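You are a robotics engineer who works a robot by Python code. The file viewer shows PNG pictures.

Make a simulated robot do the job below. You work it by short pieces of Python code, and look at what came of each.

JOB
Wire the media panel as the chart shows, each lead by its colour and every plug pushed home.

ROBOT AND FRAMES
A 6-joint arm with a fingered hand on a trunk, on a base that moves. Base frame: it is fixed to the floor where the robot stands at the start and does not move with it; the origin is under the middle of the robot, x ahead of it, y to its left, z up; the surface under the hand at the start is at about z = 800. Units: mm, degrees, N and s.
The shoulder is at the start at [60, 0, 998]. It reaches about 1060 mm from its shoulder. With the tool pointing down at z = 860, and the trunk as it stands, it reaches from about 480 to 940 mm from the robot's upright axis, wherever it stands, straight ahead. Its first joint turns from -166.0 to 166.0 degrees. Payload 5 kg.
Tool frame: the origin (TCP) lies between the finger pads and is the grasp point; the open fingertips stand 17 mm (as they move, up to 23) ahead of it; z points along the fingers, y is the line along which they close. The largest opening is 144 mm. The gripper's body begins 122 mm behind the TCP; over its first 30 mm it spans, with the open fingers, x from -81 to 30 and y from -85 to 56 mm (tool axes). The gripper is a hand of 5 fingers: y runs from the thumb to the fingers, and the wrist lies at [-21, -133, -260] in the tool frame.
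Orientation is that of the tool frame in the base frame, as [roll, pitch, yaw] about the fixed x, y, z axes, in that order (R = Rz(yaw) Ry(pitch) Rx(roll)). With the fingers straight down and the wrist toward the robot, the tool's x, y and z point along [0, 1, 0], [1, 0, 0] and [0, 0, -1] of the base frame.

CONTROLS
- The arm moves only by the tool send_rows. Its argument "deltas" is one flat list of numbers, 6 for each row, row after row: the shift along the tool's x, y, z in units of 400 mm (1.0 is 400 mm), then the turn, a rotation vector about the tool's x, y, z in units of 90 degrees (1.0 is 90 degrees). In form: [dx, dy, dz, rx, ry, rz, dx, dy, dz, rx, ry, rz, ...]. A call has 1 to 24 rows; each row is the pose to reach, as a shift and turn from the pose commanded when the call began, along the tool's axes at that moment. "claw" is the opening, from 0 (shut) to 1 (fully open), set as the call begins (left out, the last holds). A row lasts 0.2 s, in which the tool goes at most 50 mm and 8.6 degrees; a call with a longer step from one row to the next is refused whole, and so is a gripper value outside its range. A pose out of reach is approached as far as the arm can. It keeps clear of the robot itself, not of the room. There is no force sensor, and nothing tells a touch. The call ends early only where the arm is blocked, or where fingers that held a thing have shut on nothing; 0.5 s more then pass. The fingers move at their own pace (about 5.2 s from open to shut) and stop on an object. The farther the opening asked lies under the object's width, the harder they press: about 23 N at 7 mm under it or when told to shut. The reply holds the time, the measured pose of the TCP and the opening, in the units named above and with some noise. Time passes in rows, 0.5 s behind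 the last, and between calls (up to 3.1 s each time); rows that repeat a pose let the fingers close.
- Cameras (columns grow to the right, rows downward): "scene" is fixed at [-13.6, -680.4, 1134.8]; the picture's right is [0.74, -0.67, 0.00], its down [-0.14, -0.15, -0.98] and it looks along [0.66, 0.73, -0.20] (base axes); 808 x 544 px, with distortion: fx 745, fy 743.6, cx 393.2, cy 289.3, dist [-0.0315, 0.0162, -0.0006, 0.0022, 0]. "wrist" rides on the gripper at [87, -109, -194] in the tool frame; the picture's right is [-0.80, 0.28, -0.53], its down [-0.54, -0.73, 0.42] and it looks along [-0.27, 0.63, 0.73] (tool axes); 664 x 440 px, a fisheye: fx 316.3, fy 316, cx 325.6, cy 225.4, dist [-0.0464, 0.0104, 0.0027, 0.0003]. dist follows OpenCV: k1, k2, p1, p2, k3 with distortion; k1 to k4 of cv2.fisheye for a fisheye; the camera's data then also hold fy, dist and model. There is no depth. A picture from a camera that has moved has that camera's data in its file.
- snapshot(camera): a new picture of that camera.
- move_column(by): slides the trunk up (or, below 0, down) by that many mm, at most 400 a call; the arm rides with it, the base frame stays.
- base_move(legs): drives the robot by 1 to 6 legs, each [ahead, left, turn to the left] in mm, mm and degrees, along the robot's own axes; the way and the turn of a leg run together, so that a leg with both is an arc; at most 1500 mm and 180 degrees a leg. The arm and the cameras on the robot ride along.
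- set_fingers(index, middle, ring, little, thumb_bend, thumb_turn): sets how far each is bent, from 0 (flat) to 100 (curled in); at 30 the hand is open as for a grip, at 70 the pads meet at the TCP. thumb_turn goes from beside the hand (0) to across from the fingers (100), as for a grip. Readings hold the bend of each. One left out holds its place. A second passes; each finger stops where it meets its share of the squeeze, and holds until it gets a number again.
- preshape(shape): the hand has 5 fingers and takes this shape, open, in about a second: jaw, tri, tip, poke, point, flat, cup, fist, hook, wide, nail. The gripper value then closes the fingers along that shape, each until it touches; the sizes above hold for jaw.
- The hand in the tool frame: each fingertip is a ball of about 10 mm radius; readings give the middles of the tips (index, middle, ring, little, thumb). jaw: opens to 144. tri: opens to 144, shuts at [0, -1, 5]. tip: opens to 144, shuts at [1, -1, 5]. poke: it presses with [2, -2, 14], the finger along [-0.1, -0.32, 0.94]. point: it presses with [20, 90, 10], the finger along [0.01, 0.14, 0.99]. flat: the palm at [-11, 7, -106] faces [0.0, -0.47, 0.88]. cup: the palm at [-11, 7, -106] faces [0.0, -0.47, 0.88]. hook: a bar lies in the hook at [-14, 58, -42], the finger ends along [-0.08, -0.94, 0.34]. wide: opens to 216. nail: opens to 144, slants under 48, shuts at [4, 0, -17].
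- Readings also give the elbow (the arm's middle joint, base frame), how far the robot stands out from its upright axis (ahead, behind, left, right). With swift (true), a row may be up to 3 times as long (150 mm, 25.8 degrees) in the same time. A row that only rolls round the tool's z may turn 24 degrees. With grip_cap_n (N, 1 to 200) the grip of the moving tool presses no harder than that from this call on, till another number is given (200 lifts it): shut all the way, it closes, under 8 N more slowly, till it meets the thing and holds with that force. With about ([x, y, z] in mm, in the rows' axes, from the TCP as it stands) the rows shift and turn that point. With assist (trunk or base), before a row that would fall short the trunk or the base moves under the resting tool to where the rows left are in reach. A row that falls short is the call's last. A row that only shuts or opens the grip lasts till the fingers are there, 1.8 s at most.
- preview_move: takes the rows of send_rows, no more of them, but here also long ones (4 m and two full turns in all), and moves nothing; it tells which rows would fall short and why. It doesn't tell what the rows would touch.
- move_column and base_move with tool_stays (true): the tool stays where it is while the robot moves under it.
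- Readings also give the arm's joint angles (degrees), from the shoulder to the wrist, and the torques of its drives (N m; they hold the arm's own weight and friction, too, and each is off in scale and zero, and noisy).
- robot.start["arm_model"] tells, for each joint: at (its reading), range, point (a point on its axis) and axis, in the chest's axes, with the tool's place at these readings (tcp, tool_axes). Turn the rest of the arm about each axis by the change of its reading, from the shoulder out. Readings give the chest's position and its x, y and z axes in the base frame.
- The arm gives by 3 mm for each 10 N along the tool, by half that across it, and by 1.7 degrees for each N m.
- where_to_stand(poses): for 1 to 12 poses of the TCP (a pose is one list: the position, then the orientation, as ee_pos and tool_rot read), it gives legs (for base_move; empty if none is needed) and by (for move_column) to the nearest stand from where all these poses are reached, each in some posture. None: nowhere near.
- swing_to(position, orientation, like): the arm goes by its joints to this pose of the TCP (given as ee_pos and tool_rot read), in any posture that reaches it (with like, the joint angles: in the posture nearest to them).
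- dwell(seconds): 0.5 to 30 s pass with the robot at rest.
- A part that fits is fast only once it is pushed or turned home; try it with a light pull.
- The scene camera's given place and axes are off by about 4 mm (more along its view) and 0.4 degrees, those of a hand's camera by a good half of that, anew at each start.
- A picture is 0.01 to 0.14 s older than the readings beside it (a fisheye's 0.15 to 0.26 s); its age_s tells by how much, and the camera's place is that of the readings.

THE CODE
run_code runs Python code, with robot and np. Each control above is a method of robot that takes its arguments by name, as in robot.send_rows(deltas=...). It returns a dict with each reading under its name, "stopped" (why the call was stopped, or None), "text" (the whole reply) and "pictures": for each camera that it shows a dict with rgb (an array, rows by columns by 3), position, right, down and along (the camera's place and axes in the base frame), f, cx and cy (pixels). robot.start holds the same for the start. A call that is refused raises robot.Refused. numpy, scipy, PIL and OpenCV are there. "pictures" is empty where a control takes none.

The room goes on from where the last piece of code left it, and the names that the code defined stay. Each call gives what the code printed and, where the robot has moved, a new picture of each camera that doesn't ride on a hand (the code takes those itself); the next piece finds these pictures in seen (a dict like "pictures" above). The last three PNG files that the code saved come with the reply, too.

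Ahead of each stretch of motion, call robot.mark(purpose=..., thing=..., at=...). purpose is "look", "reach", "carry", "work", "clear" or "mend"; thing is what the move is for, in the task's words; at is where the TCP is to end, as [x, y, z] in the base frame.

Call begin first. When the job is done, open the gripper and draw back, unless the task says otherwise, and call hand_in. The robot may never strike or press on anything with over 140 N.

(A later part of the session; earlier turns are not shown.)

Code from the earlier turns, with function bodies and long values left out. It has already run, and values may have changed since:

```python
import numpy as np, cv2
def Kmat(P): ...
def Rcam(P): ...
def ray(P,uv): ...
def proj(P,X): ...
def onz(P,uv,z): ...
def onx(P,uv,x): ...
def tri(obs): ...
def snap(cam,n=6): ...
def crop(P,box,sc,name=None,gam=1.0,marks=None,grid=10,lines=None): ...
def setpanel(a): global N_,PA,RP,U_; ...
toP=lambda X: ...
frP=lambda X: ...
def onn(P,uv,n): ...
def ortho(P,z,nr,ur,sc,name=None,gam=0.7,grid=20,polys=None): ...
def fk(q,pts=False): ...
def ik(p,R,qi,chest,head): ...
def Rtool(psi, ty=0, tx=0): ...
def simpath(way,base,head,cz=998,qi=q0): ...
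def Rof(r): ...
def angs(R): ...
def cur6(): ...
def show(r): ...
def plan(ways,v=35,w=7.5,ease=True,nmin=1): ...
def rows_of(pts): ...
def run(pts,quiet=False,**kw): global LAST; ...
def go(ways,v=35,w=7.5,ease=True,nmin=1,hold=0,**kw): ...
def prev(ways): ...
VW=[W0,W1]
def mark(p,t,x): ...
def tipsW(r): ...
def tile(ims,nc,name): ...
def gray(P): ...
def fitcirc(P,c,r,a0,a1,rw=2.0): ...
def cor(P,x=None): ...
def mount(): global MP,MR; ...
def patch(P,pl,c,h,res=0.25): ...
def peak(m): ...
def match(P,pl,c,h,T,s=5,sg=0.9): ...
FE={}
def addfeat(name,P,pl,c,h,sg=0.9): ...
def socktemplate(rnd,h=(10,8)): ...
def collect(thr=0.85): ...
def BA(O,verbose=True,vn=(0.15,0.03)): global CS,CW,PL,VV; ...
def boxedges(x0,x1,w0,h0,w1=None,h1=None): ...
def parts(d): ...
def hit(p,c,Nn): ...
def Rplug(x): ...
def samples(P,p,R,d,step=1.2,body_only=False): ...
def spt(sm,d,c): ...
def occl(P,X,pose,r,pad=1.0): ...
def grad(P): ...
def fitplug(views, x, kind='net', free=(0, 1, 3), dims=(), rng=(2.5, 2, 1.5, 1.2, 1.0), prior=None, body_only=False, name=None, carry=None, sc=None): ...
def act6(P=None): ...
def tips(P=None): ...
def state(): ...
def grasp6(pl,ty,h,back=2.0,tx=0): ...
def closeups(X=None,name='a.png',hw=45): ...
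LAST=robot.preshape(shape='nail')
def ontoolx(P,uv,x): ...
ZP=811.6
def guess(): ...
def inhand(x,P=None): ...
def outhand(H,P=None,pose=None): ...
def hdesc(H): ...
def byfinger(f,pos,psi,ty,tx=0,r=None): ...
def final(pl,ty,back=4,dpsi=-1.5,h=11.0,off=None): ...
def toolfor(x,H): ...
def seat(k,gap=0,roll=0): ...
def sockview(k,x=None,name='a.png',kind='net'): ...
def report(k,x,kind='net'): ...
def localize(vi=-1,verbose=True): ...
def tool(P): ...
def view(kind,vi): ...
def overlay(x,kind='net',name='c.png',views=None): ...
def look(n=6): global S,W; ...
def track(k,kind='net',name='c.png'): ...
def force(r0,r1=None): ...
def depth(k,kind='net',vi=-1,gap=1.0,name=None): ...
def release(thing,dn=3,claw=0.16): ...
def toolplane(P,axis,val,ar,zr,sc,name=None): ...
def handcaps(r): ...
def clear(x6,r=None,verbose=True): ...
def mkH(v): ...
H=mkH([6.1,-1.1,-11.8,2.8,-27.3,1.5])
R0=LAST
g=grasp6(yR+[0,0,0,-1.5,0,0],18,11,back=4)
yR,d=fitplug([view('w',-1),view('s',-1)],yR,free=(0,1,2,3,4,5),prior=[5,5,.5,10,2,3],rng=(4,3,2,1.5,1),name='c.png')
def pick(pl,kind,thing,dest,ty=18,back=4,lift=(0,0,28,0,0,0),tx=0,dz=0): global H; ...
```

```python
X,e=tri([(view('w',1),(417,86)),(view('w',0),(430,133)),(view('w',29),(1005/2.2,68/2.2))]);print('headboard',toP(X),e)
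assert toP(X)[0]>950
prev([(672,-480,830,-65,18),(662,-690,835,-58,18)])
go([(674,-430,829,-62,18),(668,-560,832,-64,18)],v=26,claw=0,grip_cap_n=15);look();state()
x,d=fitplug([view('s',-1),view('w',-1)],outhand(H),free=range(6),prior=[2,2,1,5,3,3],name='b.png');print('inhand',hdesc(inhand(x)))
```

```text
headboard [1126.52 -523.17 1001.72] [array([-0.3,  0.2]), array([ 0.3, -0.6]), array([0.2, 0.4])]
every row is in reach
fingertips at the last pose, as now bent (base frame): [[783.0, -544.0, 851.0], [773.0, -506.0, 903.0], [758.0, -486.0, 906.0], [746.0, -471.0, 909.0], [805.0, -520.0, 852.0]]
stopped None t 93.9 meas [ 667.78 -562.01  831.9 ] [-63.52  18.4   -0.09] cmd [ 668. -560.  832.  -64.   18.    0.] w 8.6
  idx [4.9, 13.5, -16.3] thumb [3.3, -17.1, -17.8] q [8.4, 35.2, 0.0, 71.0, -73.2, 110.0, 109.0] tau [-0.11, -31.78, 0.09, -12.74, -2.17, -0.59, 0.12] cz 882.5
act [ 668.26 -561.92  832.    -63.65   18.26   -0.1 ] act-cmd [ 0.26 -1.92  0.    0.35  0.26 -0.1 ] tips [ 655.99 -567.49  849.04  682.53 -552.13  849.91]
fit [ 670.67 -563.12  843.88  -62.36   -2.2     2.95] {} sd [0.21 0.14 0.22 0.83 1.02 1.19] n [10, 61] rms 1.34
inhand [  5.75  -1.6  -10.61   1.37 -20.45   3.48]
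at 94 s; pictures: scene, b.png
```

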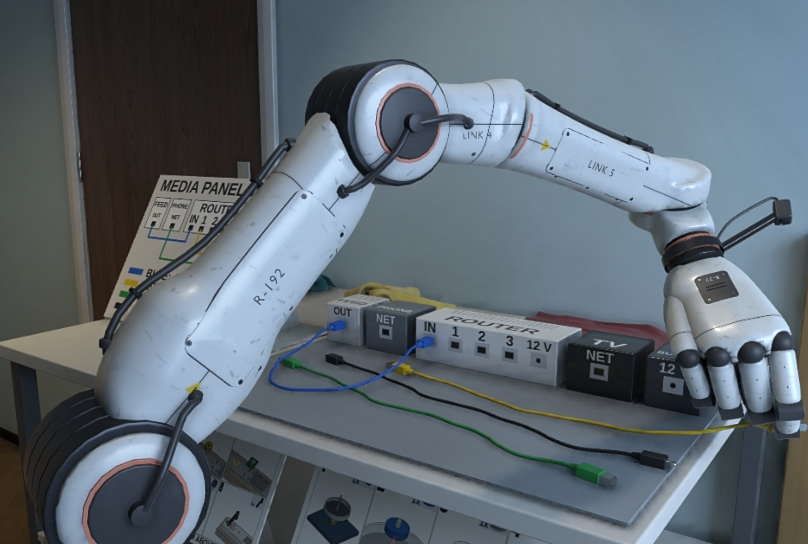

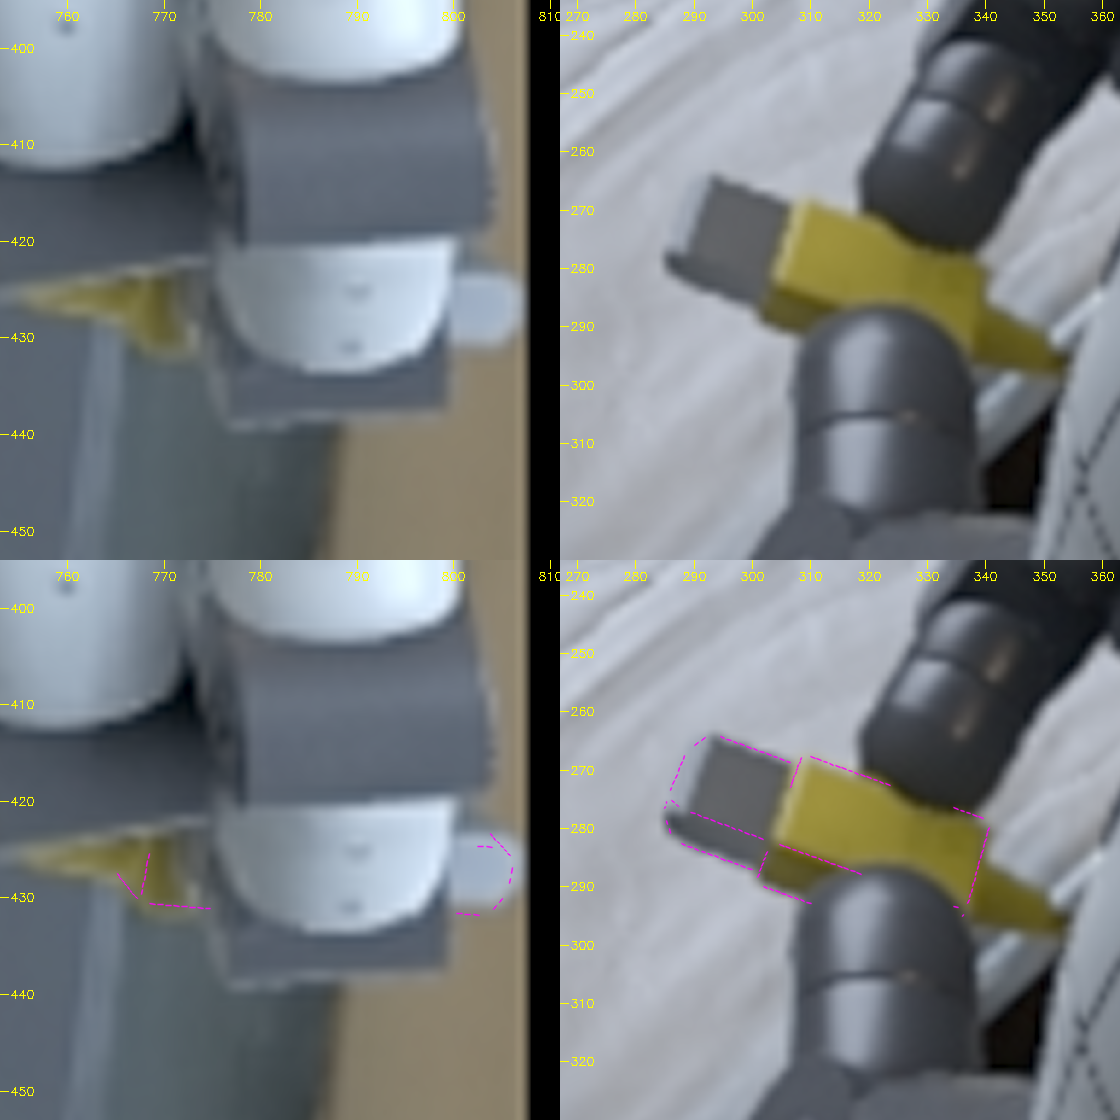

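```python
H=mkH([5.6,-1.5,-10.6,2,-17.9,2.5])
go([(662,-688,835,-58,18)],v=28);look();state()
yL,d=fitplug([view('s',-1)],[670,-185,ZP,85,0,0],free=(0,1,3),rng=(6,5,4,3,2,1.5,1),name='b.png')
ortho(view('s',-1),809,(420,780),(-500,180),2.2,'a.png')
```

```text
stopped None t 95.9 meas [ 662.34 -689.89  832.8 ] [-57.93  17.9    0.19] cmd [ 662. -688.  835.  -58.   18.    0.] w 8.8
  idx [4.5, 13.6, -16.1] thumb [3.3, -17.1, -17.8] q [18.7, 42.3, 0.0, 59.2, -71.9, 101.4, 97.9] tau [-0.36, -35.11, -0.21, -13.5, -2.48, -0.87, -0.03] cz 882.5
act [ 662.28 -690.34  832.92  -57.98   17.93    0.06] act-cmd [ 0.28 -2.34 -2.08  0.02 -0.07  0.06] tips [ 650.37 -696.98  849.61  675.52 -679.3   850.89]
fit [ 659.67 -191.29  811.6    94.55    0.      0.  ] {} sd [0.3  0.32 2.61] n [79] rms 0.77
at 96 s; pictures: scene, b.png, a.png
```

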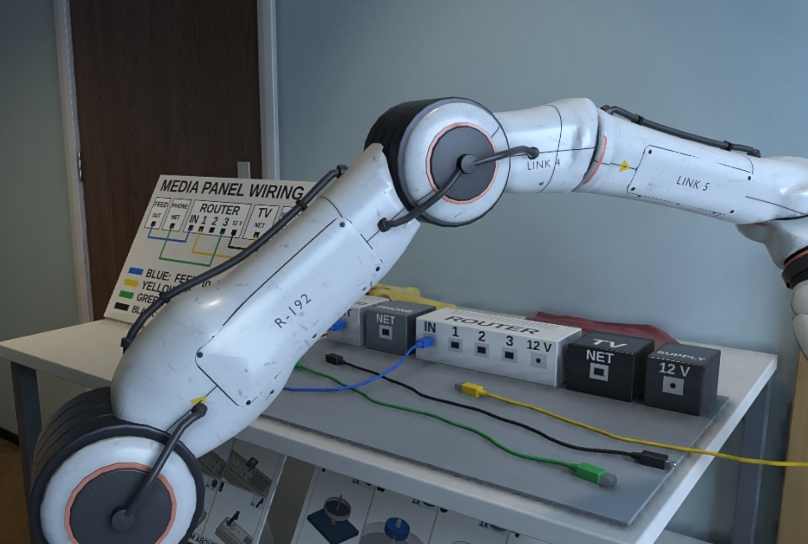

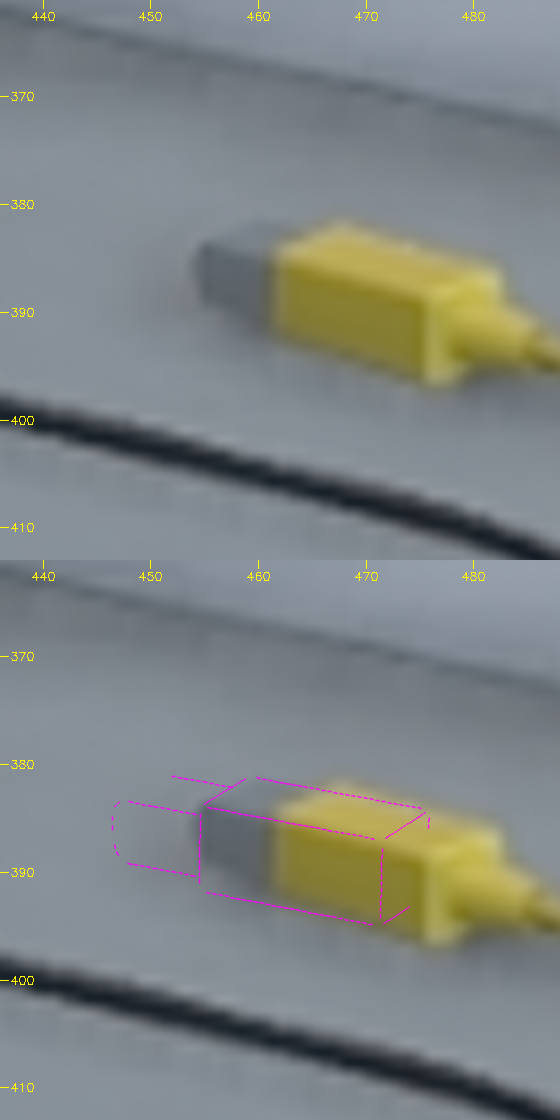

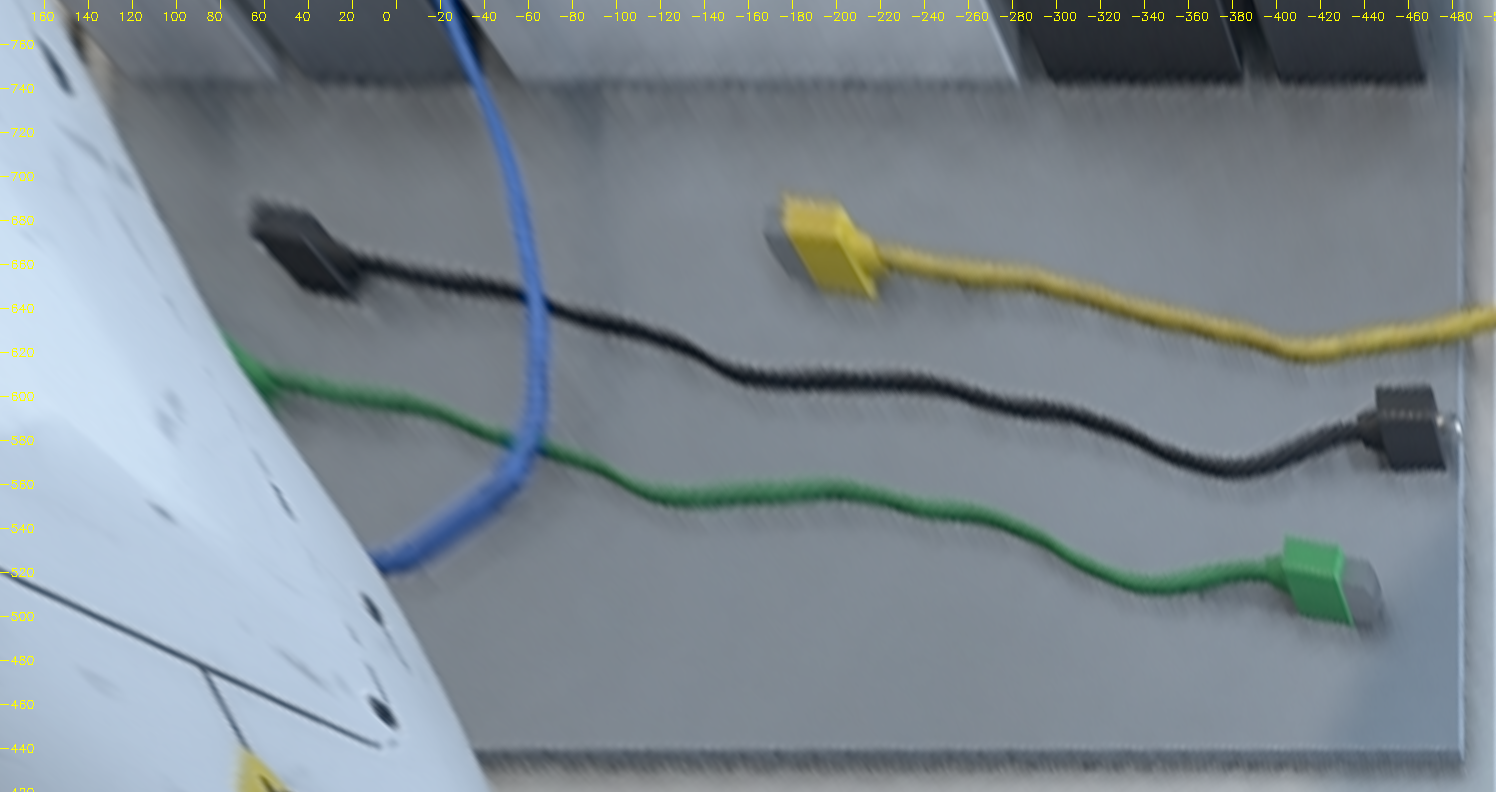

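```python
pre=toolfor(seat('TV',13.6+13,roll=1),H);print(pre)
mark('carry','yellow lead, right plug to TV',pre+[27,0,0,0,0,0])
go([(660,-560,900,-22,18),(670,-410,890,-6,18),(690,-345,840,-2,18,-1),pre+[0,1.5,0,0,0,0]],v=34);look();state();x,e=track('TV');R0=LAST
```

```text
[ 705.58 -340.89  827.95   -1.75   17.94   -0.88]
stopped None t 100.1 meas [ 704.18 -341.82  827.  ] [-1.68 18.2  -0.57] cmd [ 705.58 -339.39  827.95   -1.75   17.94   -0.88] w 8.4
  idx [5.6, 14.0, -15.7] thumb [3.3, -17.1, -17.8] q [-10.0, 7.8, 0.0, 110.7, -65.5, 63.5, 104.9] tau [0.28, -21.33, 0.15, -13.6, -1.97, -0.72, 0.02] cz 882.5
act [ 705.66 -341.03  827.68   -1.59   18.1    -0.57] act-cmd [ 0.08 -1.64 -0.27  0.16  0.16  0.31] tips [ 705.72 -354.87  844.48  703.75 -323.69  845.45]
fit [ 707.38 -339.31  839.72    1.93    0.47    1.04] {} sd [0.14 0.33 0.52 0.75 0.81 0.89] n [43] rms 1.0
inhand [  5.34  -1.65 -10.95   3.69 -17.57   2.75]
plug [ 707.38 -339.31  839.72    1.93    0.47    1.04] tip - socket [-13.43   0.83   0.2 ] centre - seat [-26.91  -0.04  -0.01]
at 100 s; pictures: scene, c.png
```

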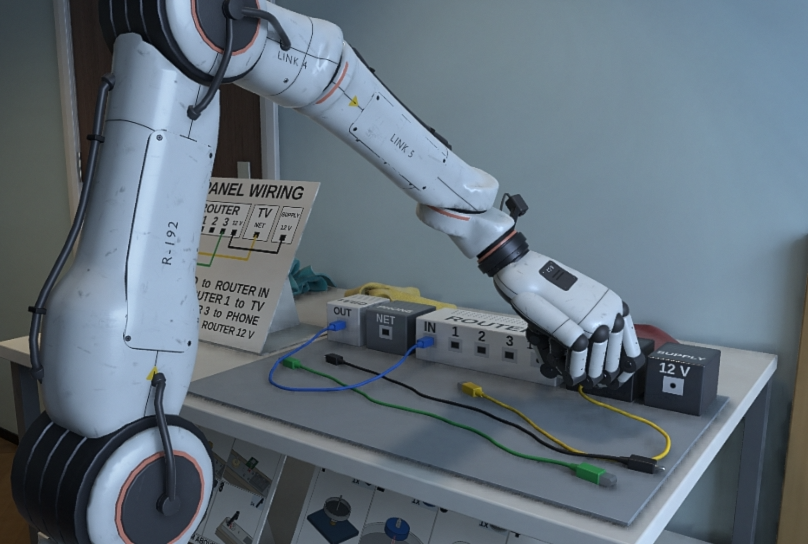

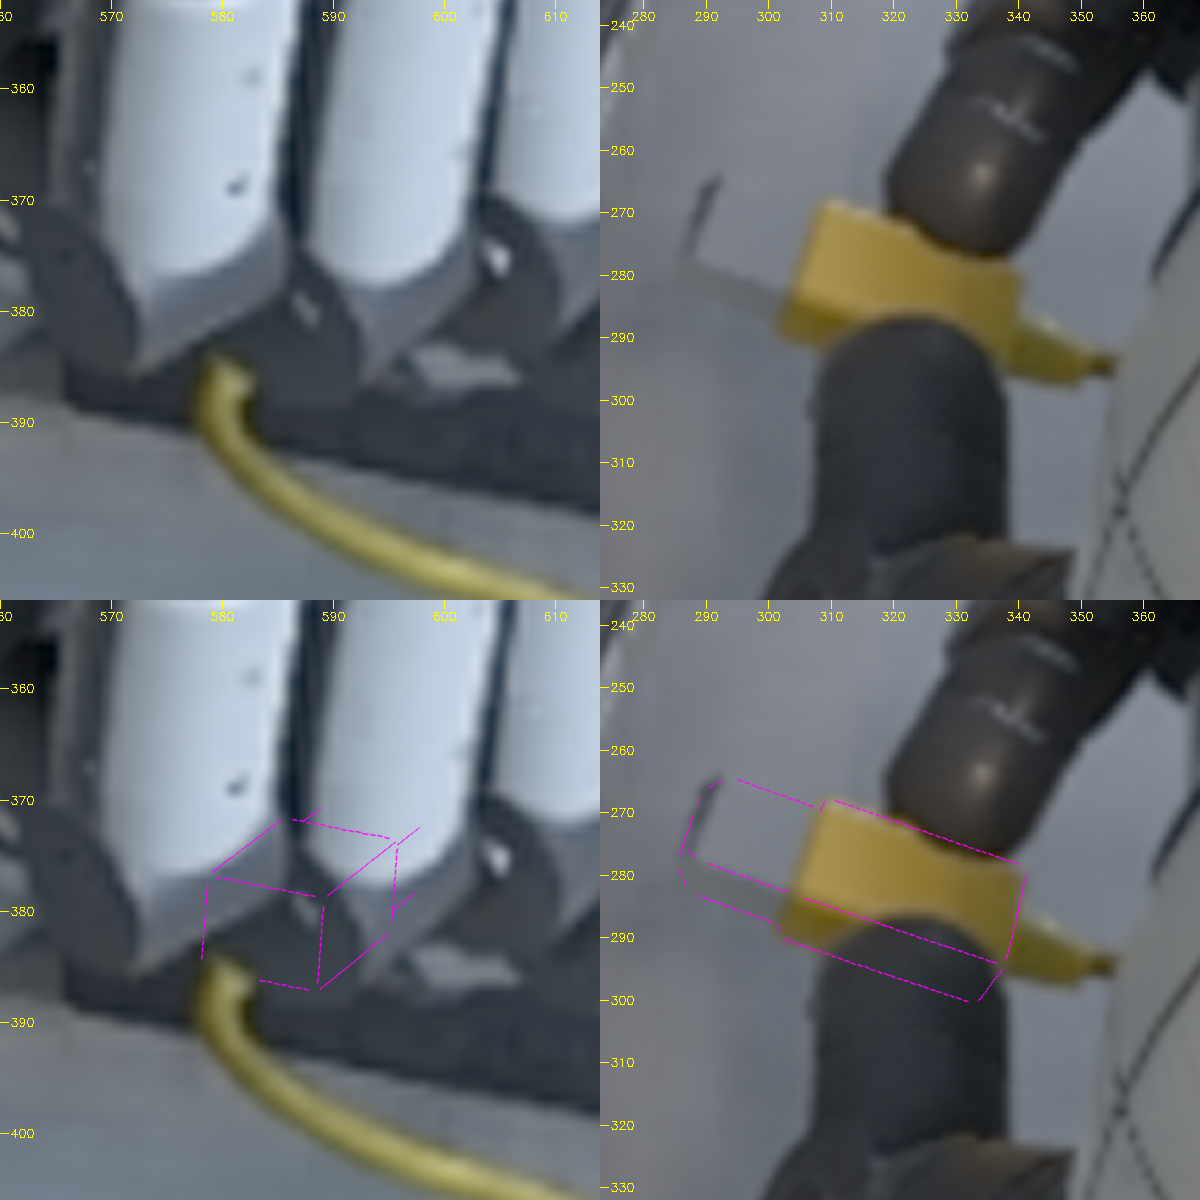

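```python
mark('work','yellow lead, plug into TV NET',cur6()+[29,0,0,0,0,0])
go([cur6()+[12.5,-0.3,0,-1,0,0]],v=8);look();state();x,e=track('TV');R0=LAST
assert np.abs(e[1:]).max()<1.6
c=cur6();d_=np.r_[0,-e[1:]*0.8,0,0,0];run([c+d_*.7+[1.5,0,0,0,0,0],c+d_+[4,0,0,0,0,0],c+d_+[7,0,0,0,0,0],c+d_+[9.5,0,0,0,0,0]]);look();state();x,e=track('TV');force(R0)
```

```text
stopped None t 101.1 meas [ 719.19 -341.5   827.6 ] [-2.54 17.9  -0.48] cmd [ 718.08 -339.69  827.95   -2.75   17.94   -0.88] w 8.4
  idx [5.6, 14.0, -15.7] thumb [3.3, -17.1, -17.8] q [-10.3, 10.1, 0.0, 107.8, -65.6, 65.1, 104.6] tau [-0.07, -22.65, 0.05, -13.47, -2.09, -0.72, 0.12] cz 882.5
act [ 717.97 -341.64  827.52   -2.47   17.95   -0.62] act-cmd [-0.1  -1.96 -0.43  0.29  0.01  0.26] tips [ 717.87 -355.47  844.34  716.37 -324.27  845.29]
fit [ 719.83 -340.04  839.43    1.      0.19    0.83] {} sd [0.11 0.24 0.32 0.82 0.72 0.97] n [42] rms 0.95
inhand [  5.37  -1.55 -10.79   3.64 -17.69   2.57]
plug [ 719.83 -340.04  839.43    1.      0.19    0.83] tip - socket [-0.97 -0.32 -0.22] centre - seat [-14.46  -0.77  -0.31]
stopped None t 102.4 meas [ 725.33 -341.51  828.2 ] [-2.51 18.   -0.67] cmd [ 727.58 -339.43  828.13   -2.75   17.94   -0.88] w 8.3
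  idx [5.1, 12.5, -16.4] thumb [3.3, -17.1, -17.8] q [-10.3, 11.3, 0.0, 106.2, -65.6, 65.4, 104.4] tau [-1.31, -23.43, -0.27, -14.42, -2.15, -1.77, 0.16] cz 883.6
act [ 726.85 -341.43  828.2    -2.42   18.13   -0.55] act-cmd [-0.73 -1.99  0.07  0.34  0.19  0.34] tips [ 726.07 -353.74  845.49  725.17 -324.07  845.98]
fit [ 727.43 -340.39  840.01    5.52    0.28    1.73] {} sd [0.14 0.37 0.29 1.66 0.71 0.97] n [28] rms 1.26
inhand [  4.19  -0.95 -11.07   8.33 -17.6    4.85]
plug [ 727.43 -340.39  840.01    5.52    0.28    1.73] tip - socket [6.51 1.38 0.4 ] centre - seat [-6.87 -1.12  0.28]
force on world (n,u,z) [ 4.05  1.15 -0.26]
at 102 s; pictures: scene, c.png
```

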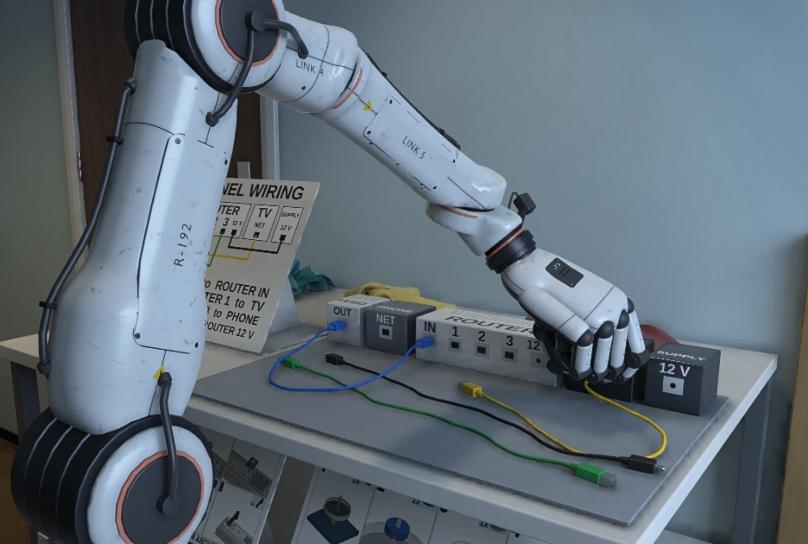

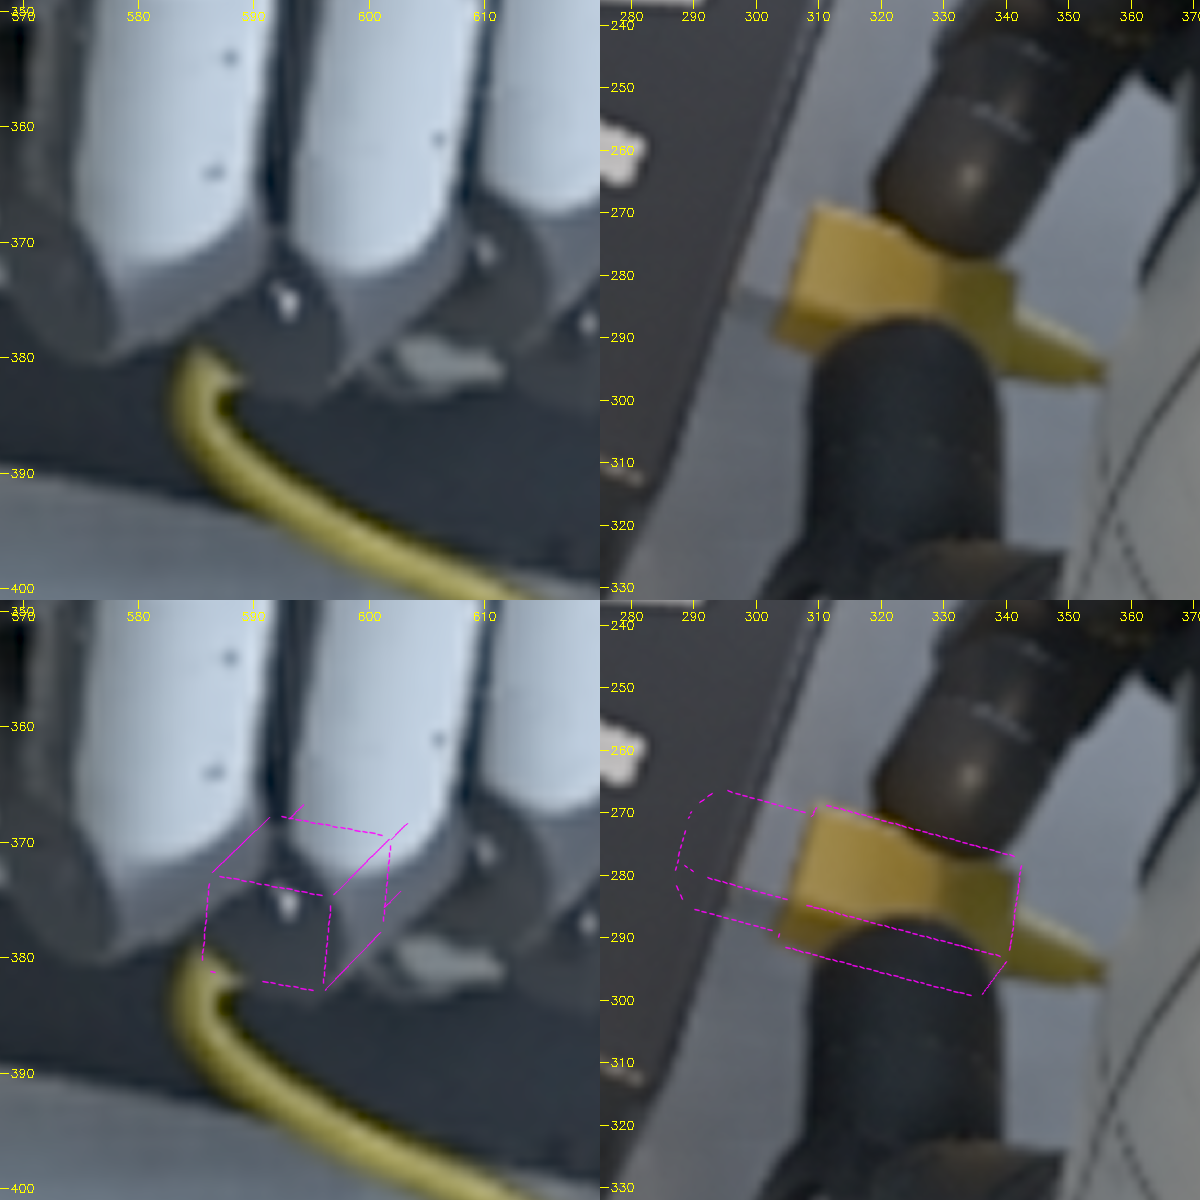

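```python
def home(k,gap,kind='net',du=0):
    go([cur6()+[gap+5.8,du,0,0,0,0]],v=4,claw=0,grip_cap_n=20);look();state();F=force(R0);x=depth(k,kind,name='b.png',gap=0.5);g=seat(k)[0]-x[0]
    if g<1.2 and F[0]>10:
        go([cur6()+[-10.5,0,0,0,0,0]],v=6);look();state();force(R0);depth(k,kind,name='c.png',gap=0.5)
home('TV',6.9,du=0.3)
```

```text
stopped None t 103.8 meas [ 733.84 -340.5   827.9 ] [-2.71 18.   -0.67] cmd [ 740.28 -339.13  828.13   -2.75   17.94   -0.88] w 7.9
  idx [4.3, 12.8, -16.7] thumb [0.7, -16.3, -18.0] q [-10.4, 12.8, 0.0, 104.3, -65.4, 65.9, 103.9] tau [-1.56, -23.95, 0.04, -18.4, -2.96, -4.07, 0.6] cz 884.3
act [ 735.68 -340.94  828.7    -2.66   18.     -0.59] act-cmd [-4.6  -1.81  0.57  0.09  0.06  0.29] tips [ 734.02 -353.5   846.04  731.55 -324.26  845.86]
force on world (n,u,z) [15.21 -0.86 -1.05]
fit [ 733.75 -339.81  839.74    0.15    0.      0.  ] {} sd [0.11 0.15] n [17] rms 0.73
TV gap 0.54
stopped None t 105.0 meas [ 730.48 -339.97  827.3 ] [-2.21 18.   -0.67] cmd [ 729.78 -339.13  828.13   -2.75   17.94   -0.88] w 6.8
  idx [5.3, 13.1, -16.1] thumb [4.0, -17.3, -18.6] q [-10.4, 11.8, 0.0, 105.5, -65.5, 65.4, 103.9] tau [1.62, -23.27, 0.1, -12.46, -1.91, 0.55, -0.13] cz 883.5
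act [ 732.53 -340.75  828.79   -2.2    17.96   -0.55] act-cmd [ 2.75 -1.62  0.66  0.55  0.02  0.33] tips [ 732.11 -353.68  845.86  731.27 -323.21  847.55]
force on world (n,u,z) [-6.17 -0.47  1.85]
fit [ 733.4  -339.6   839.74    0.15    0.      0.  ] {} sd [0.12 0.13] n [18] rms 0.8
TV gap 0.9
at 105 s; pictures: scene, b.png, c.png
```

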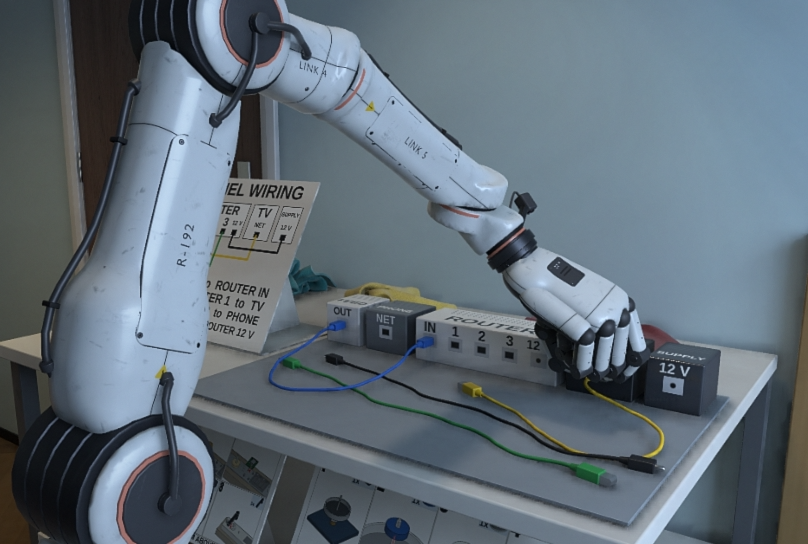

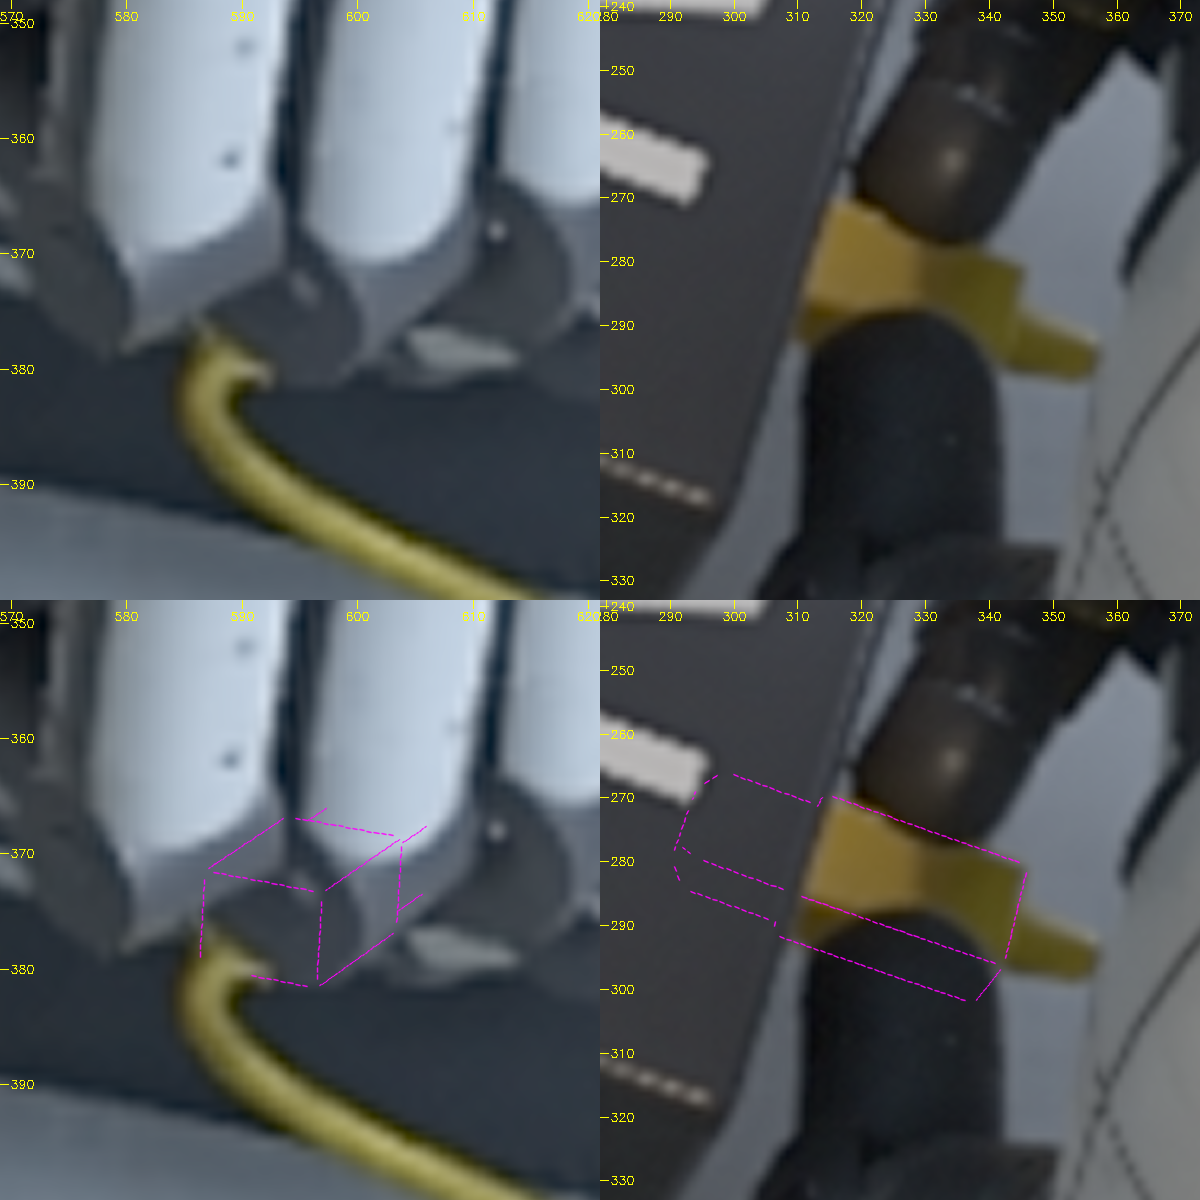

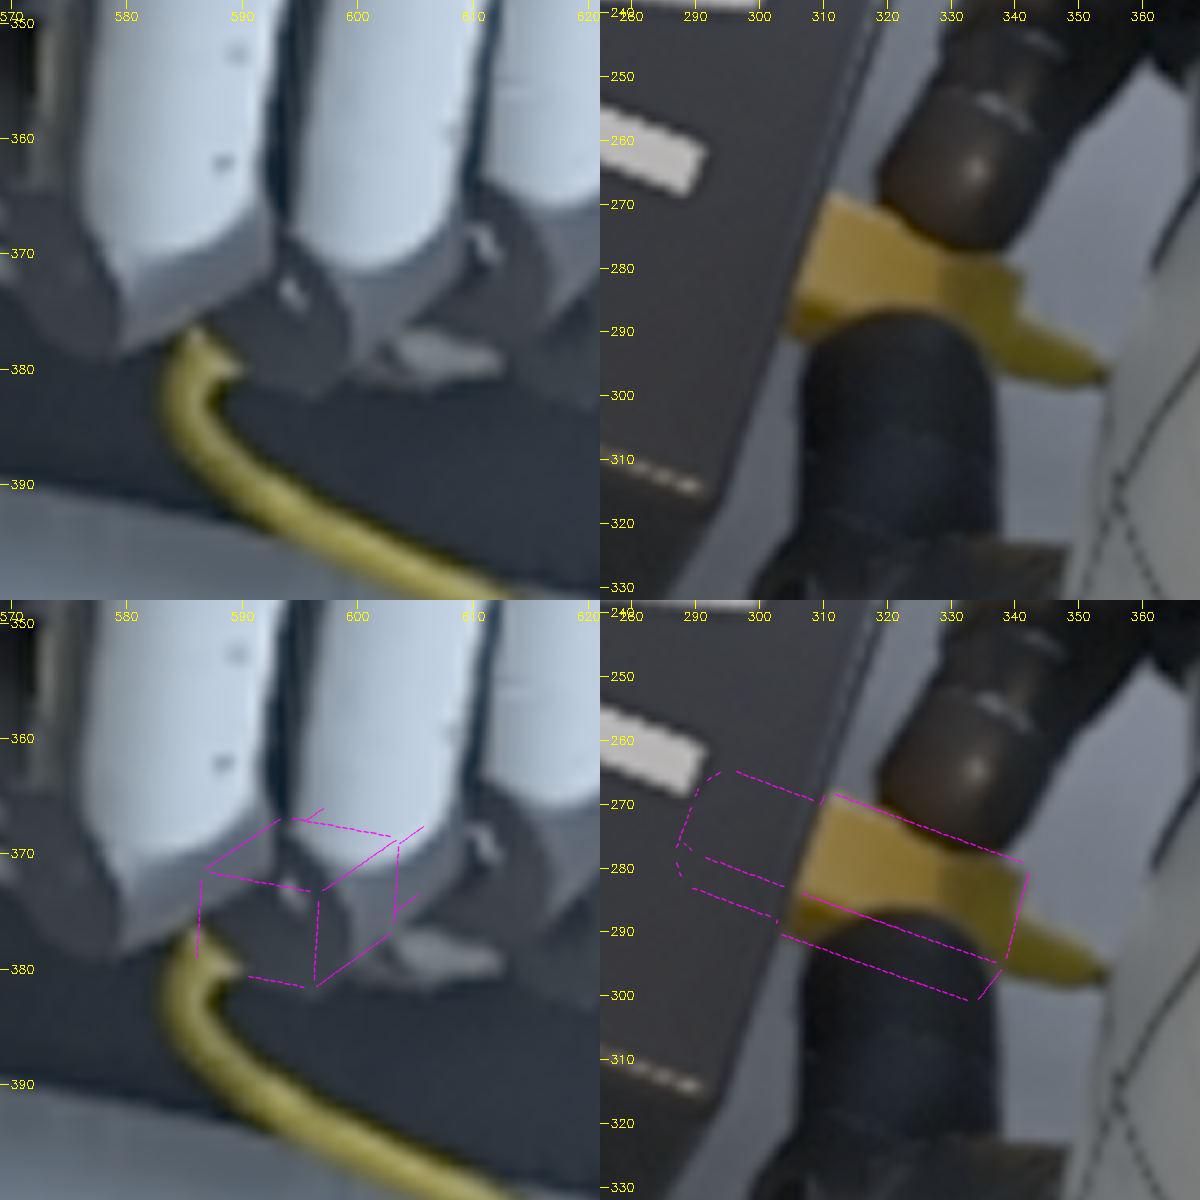

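```python
FE['TV']['until']=40
yL,d=fitplug([view('s',-1)],[662,-200,ZP,72,0,0],free=(0,1,3),rng=(4,3,2,1.5,1))
release('yellow plug in TV NET',dn=2.5)
g=grasp6(yL+[0,0,0,-1.5,0,0],9,11,back=4);print(g);clear(g)
mark('reach','yellow lead, left plug',g)
go([(685,-280,872,28,15)]);look();depth('TV',gap=0.5,name='b.png')
yL,d=fitplug([view('w',-1),view('s',-2)],yL,free=(0,1,2,3,4,5),prior=[5,5,1,10,4,4],rng=(4,3,2,1.5,1),name='c.png')
ortho(view('w',-1),809,(440,780),(-480,-60),3,'a.png')
```

```text
fit [ 660.34 -200.23  811.6    65.16    0.      0.  ] {} sd [0.28 0.27 1.01] n [108] rms 0.58
stopped None t 106.9 meas [ 720.58 -340.78  859.4 ] [-2.37 18.   -0.57] cmd [ 720.28 -339.13  858.13   -2.75   17.94   -0.88] w 23.9
  idx [2.8, 22.4, -15.9] thumb [2.7, -23.1, -17.7] q [-10.3, 8.6, 0.0, 105.0, -64.7, 68.5, 99.8] tau [0.13, -22.77, -0.15, -13.75, -2.1, -0.75, -0.02] cz 882.6
[ 659.27 -205.1   799.6    63.66    9.      0.  ]
clear boxes (19.3, 2) chart [(287.4, 15), (296.4, 16), (335.2, 4), (335.2, 5)]
stopped None t 108.5 meas [ 683.34 -281.5   874.5 ] [28.31 15.    0.  ] cmd [ 685. -280.  872.   28.   15.   -0.] w 23.9
  idx [2.8, 22.4, -15.9] thumb [2.7, -23.1, -17.7] q [-9.2, -5.1, 0.0, 117.4, -50.3, 48.6, 73.7] tau [0.57, -17.72, 0.15, -14.87, -1.43, -1.64, 0.0] cz 882.6
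fit [ 736.18 -336.58  839.74    0.15    0.      0.  ] {} sd [0.16 0.09] n [70] rms 0.96
TV gap -1.89
fit [ 654.85 -201.04  814.12   66.55    0.25   -2.91] {} sd [0.1  0.14 0.13 0.33 0.89 0.9 ] n [73, 88] rms 0.96
at 109 s; pictures: scene, b.png, c.png, a.png
```

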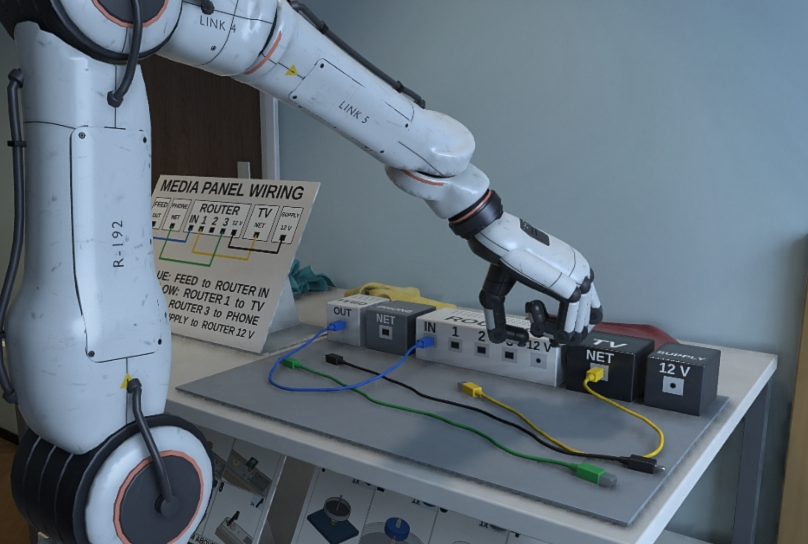

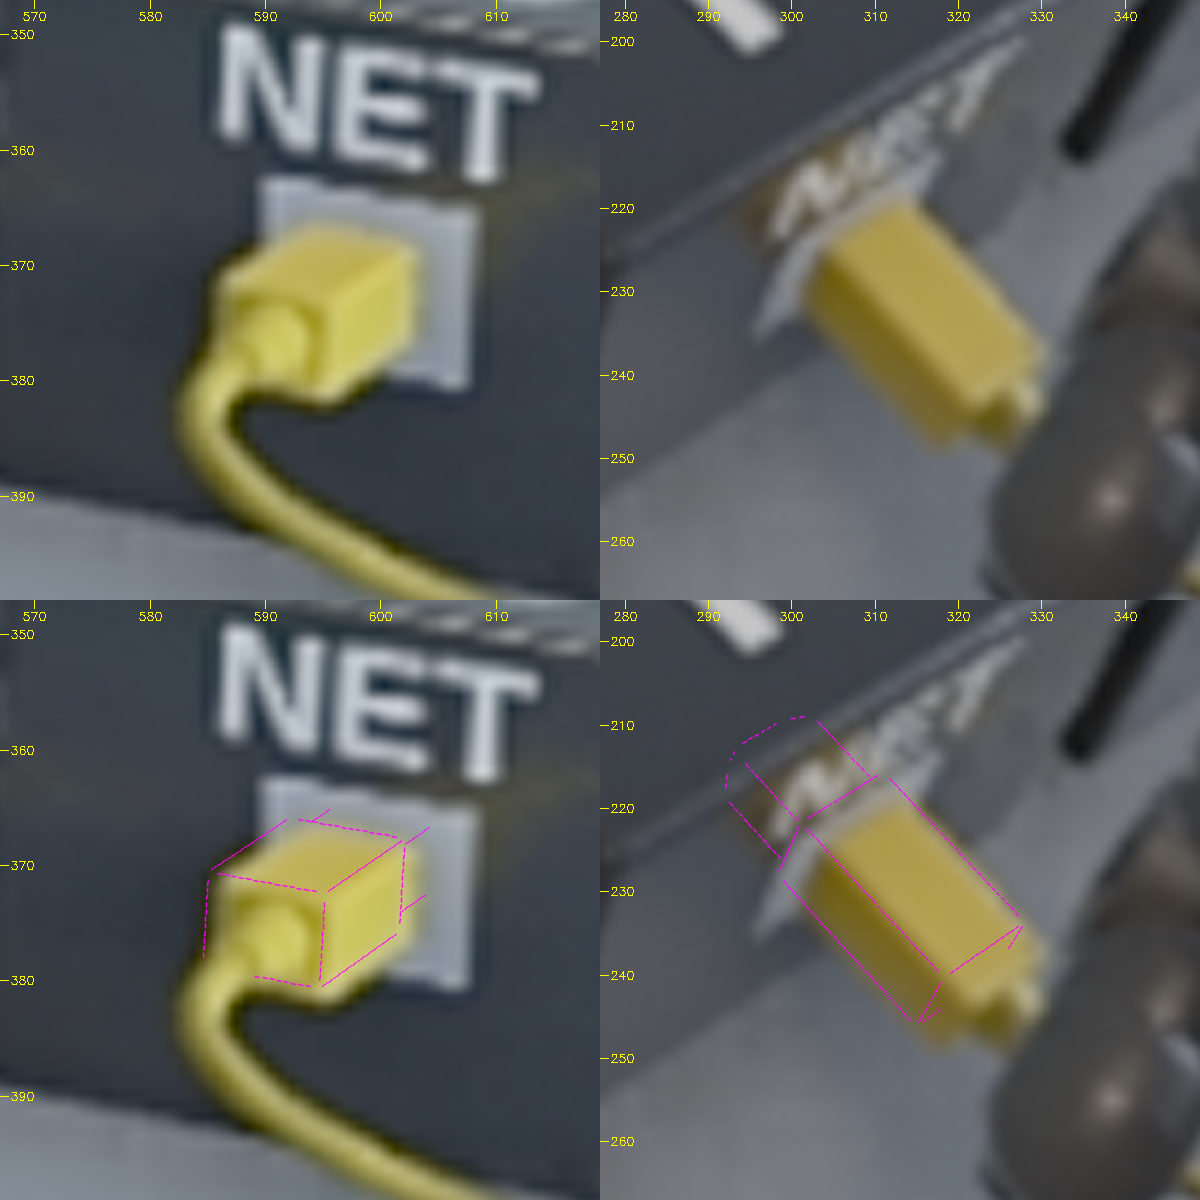

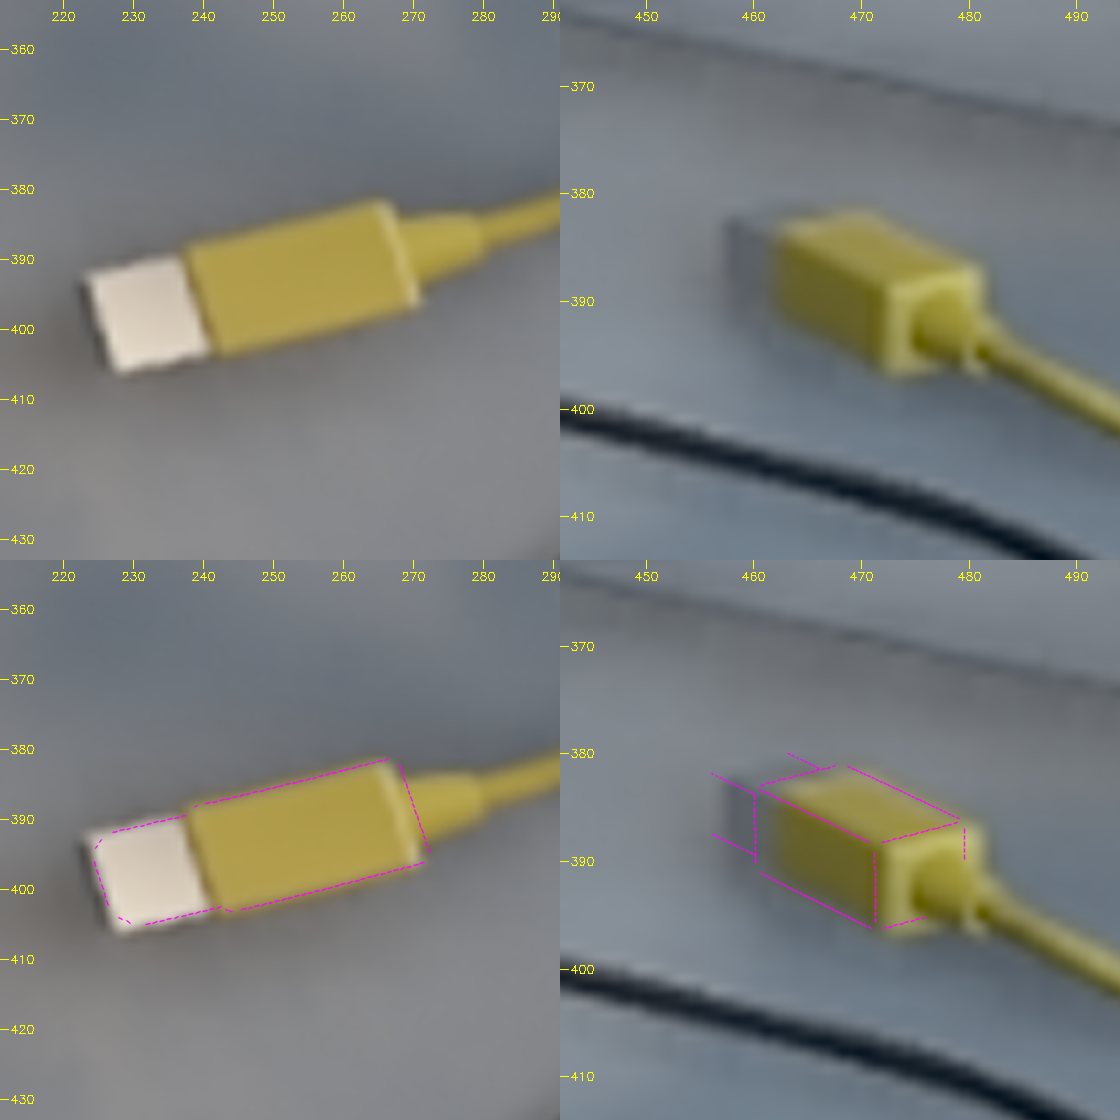

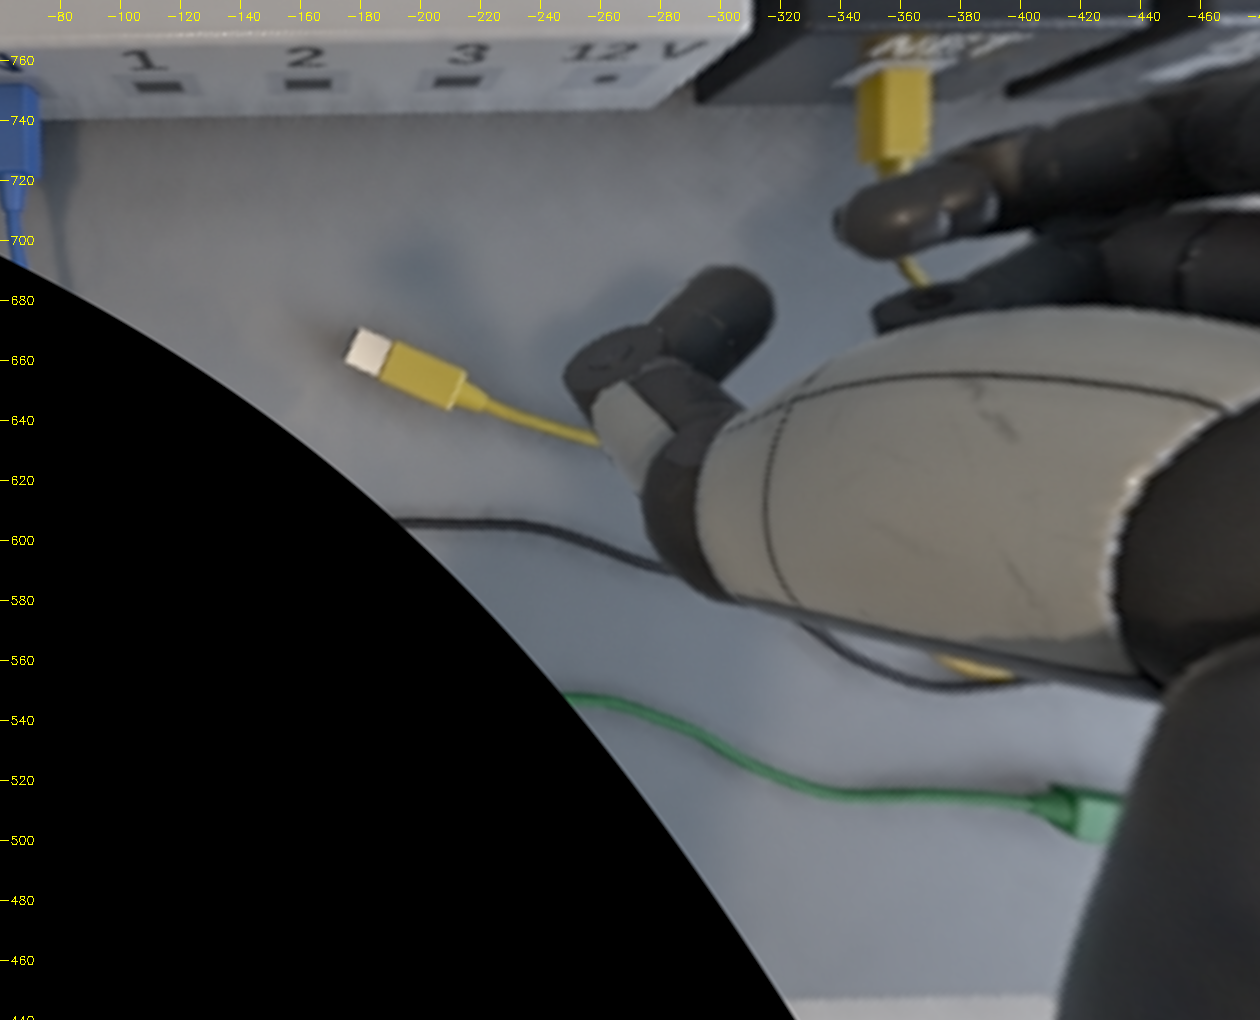

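```python
localize(-1);A=VW[-1];look();localize(-1);print(A['position'],VW[-1]['position'],np.abs(A['rgb']-VW[-1]['rgb']).mean());state()
P=VW[-1]
for k,F in FE.items():
    m=match(P,F['pl'],F['c'],F['h'],F['T'],s=7)
    if m: print(k,np.round(m[0]-proj(cor(P),frP(F['c'])),2),round(float(m[1]),2))
depth('TV',gap=0.5,name='b.png')
```

```text
[ 682.1  -24.7 1082.1] [ 682.1  -24.7 1082.1] 0.50653374
act [ 683.65 -281.44  872.96   28.22   15.      0.01] act-cmd [-1.35 -1.44  0.96  0.22 -0.    0.01] tips [ 693.   -301.85  889.04  670.98 -262.02  890.76]
R [-0.14  8.9 ] 0.99
OU [-0.41  8.04] 0.99
TE [-0.8   6.47] 0.99
R2 [-0.73  5.52] 0.99
T [-1.43  2.95] 0.99
V [-1.63  2.53] 0.99
SU [-2.01  1.35] 0.98
LY [-2.12  0.91] 0.98
IN [-6.4   3.13] 0.5
1 [-5.77  3.18] 0.6
2 [-4.45  1.01] 0.7
SUP [0.77 1.45] 0.5
fit [ 736.17 -336.59  839.74    0.15    0.      0.  ] {} sd [0.16 0.1 ] n [69] rms 0.97
TV gap -1.87
at 109 s; pictures: b.png
```

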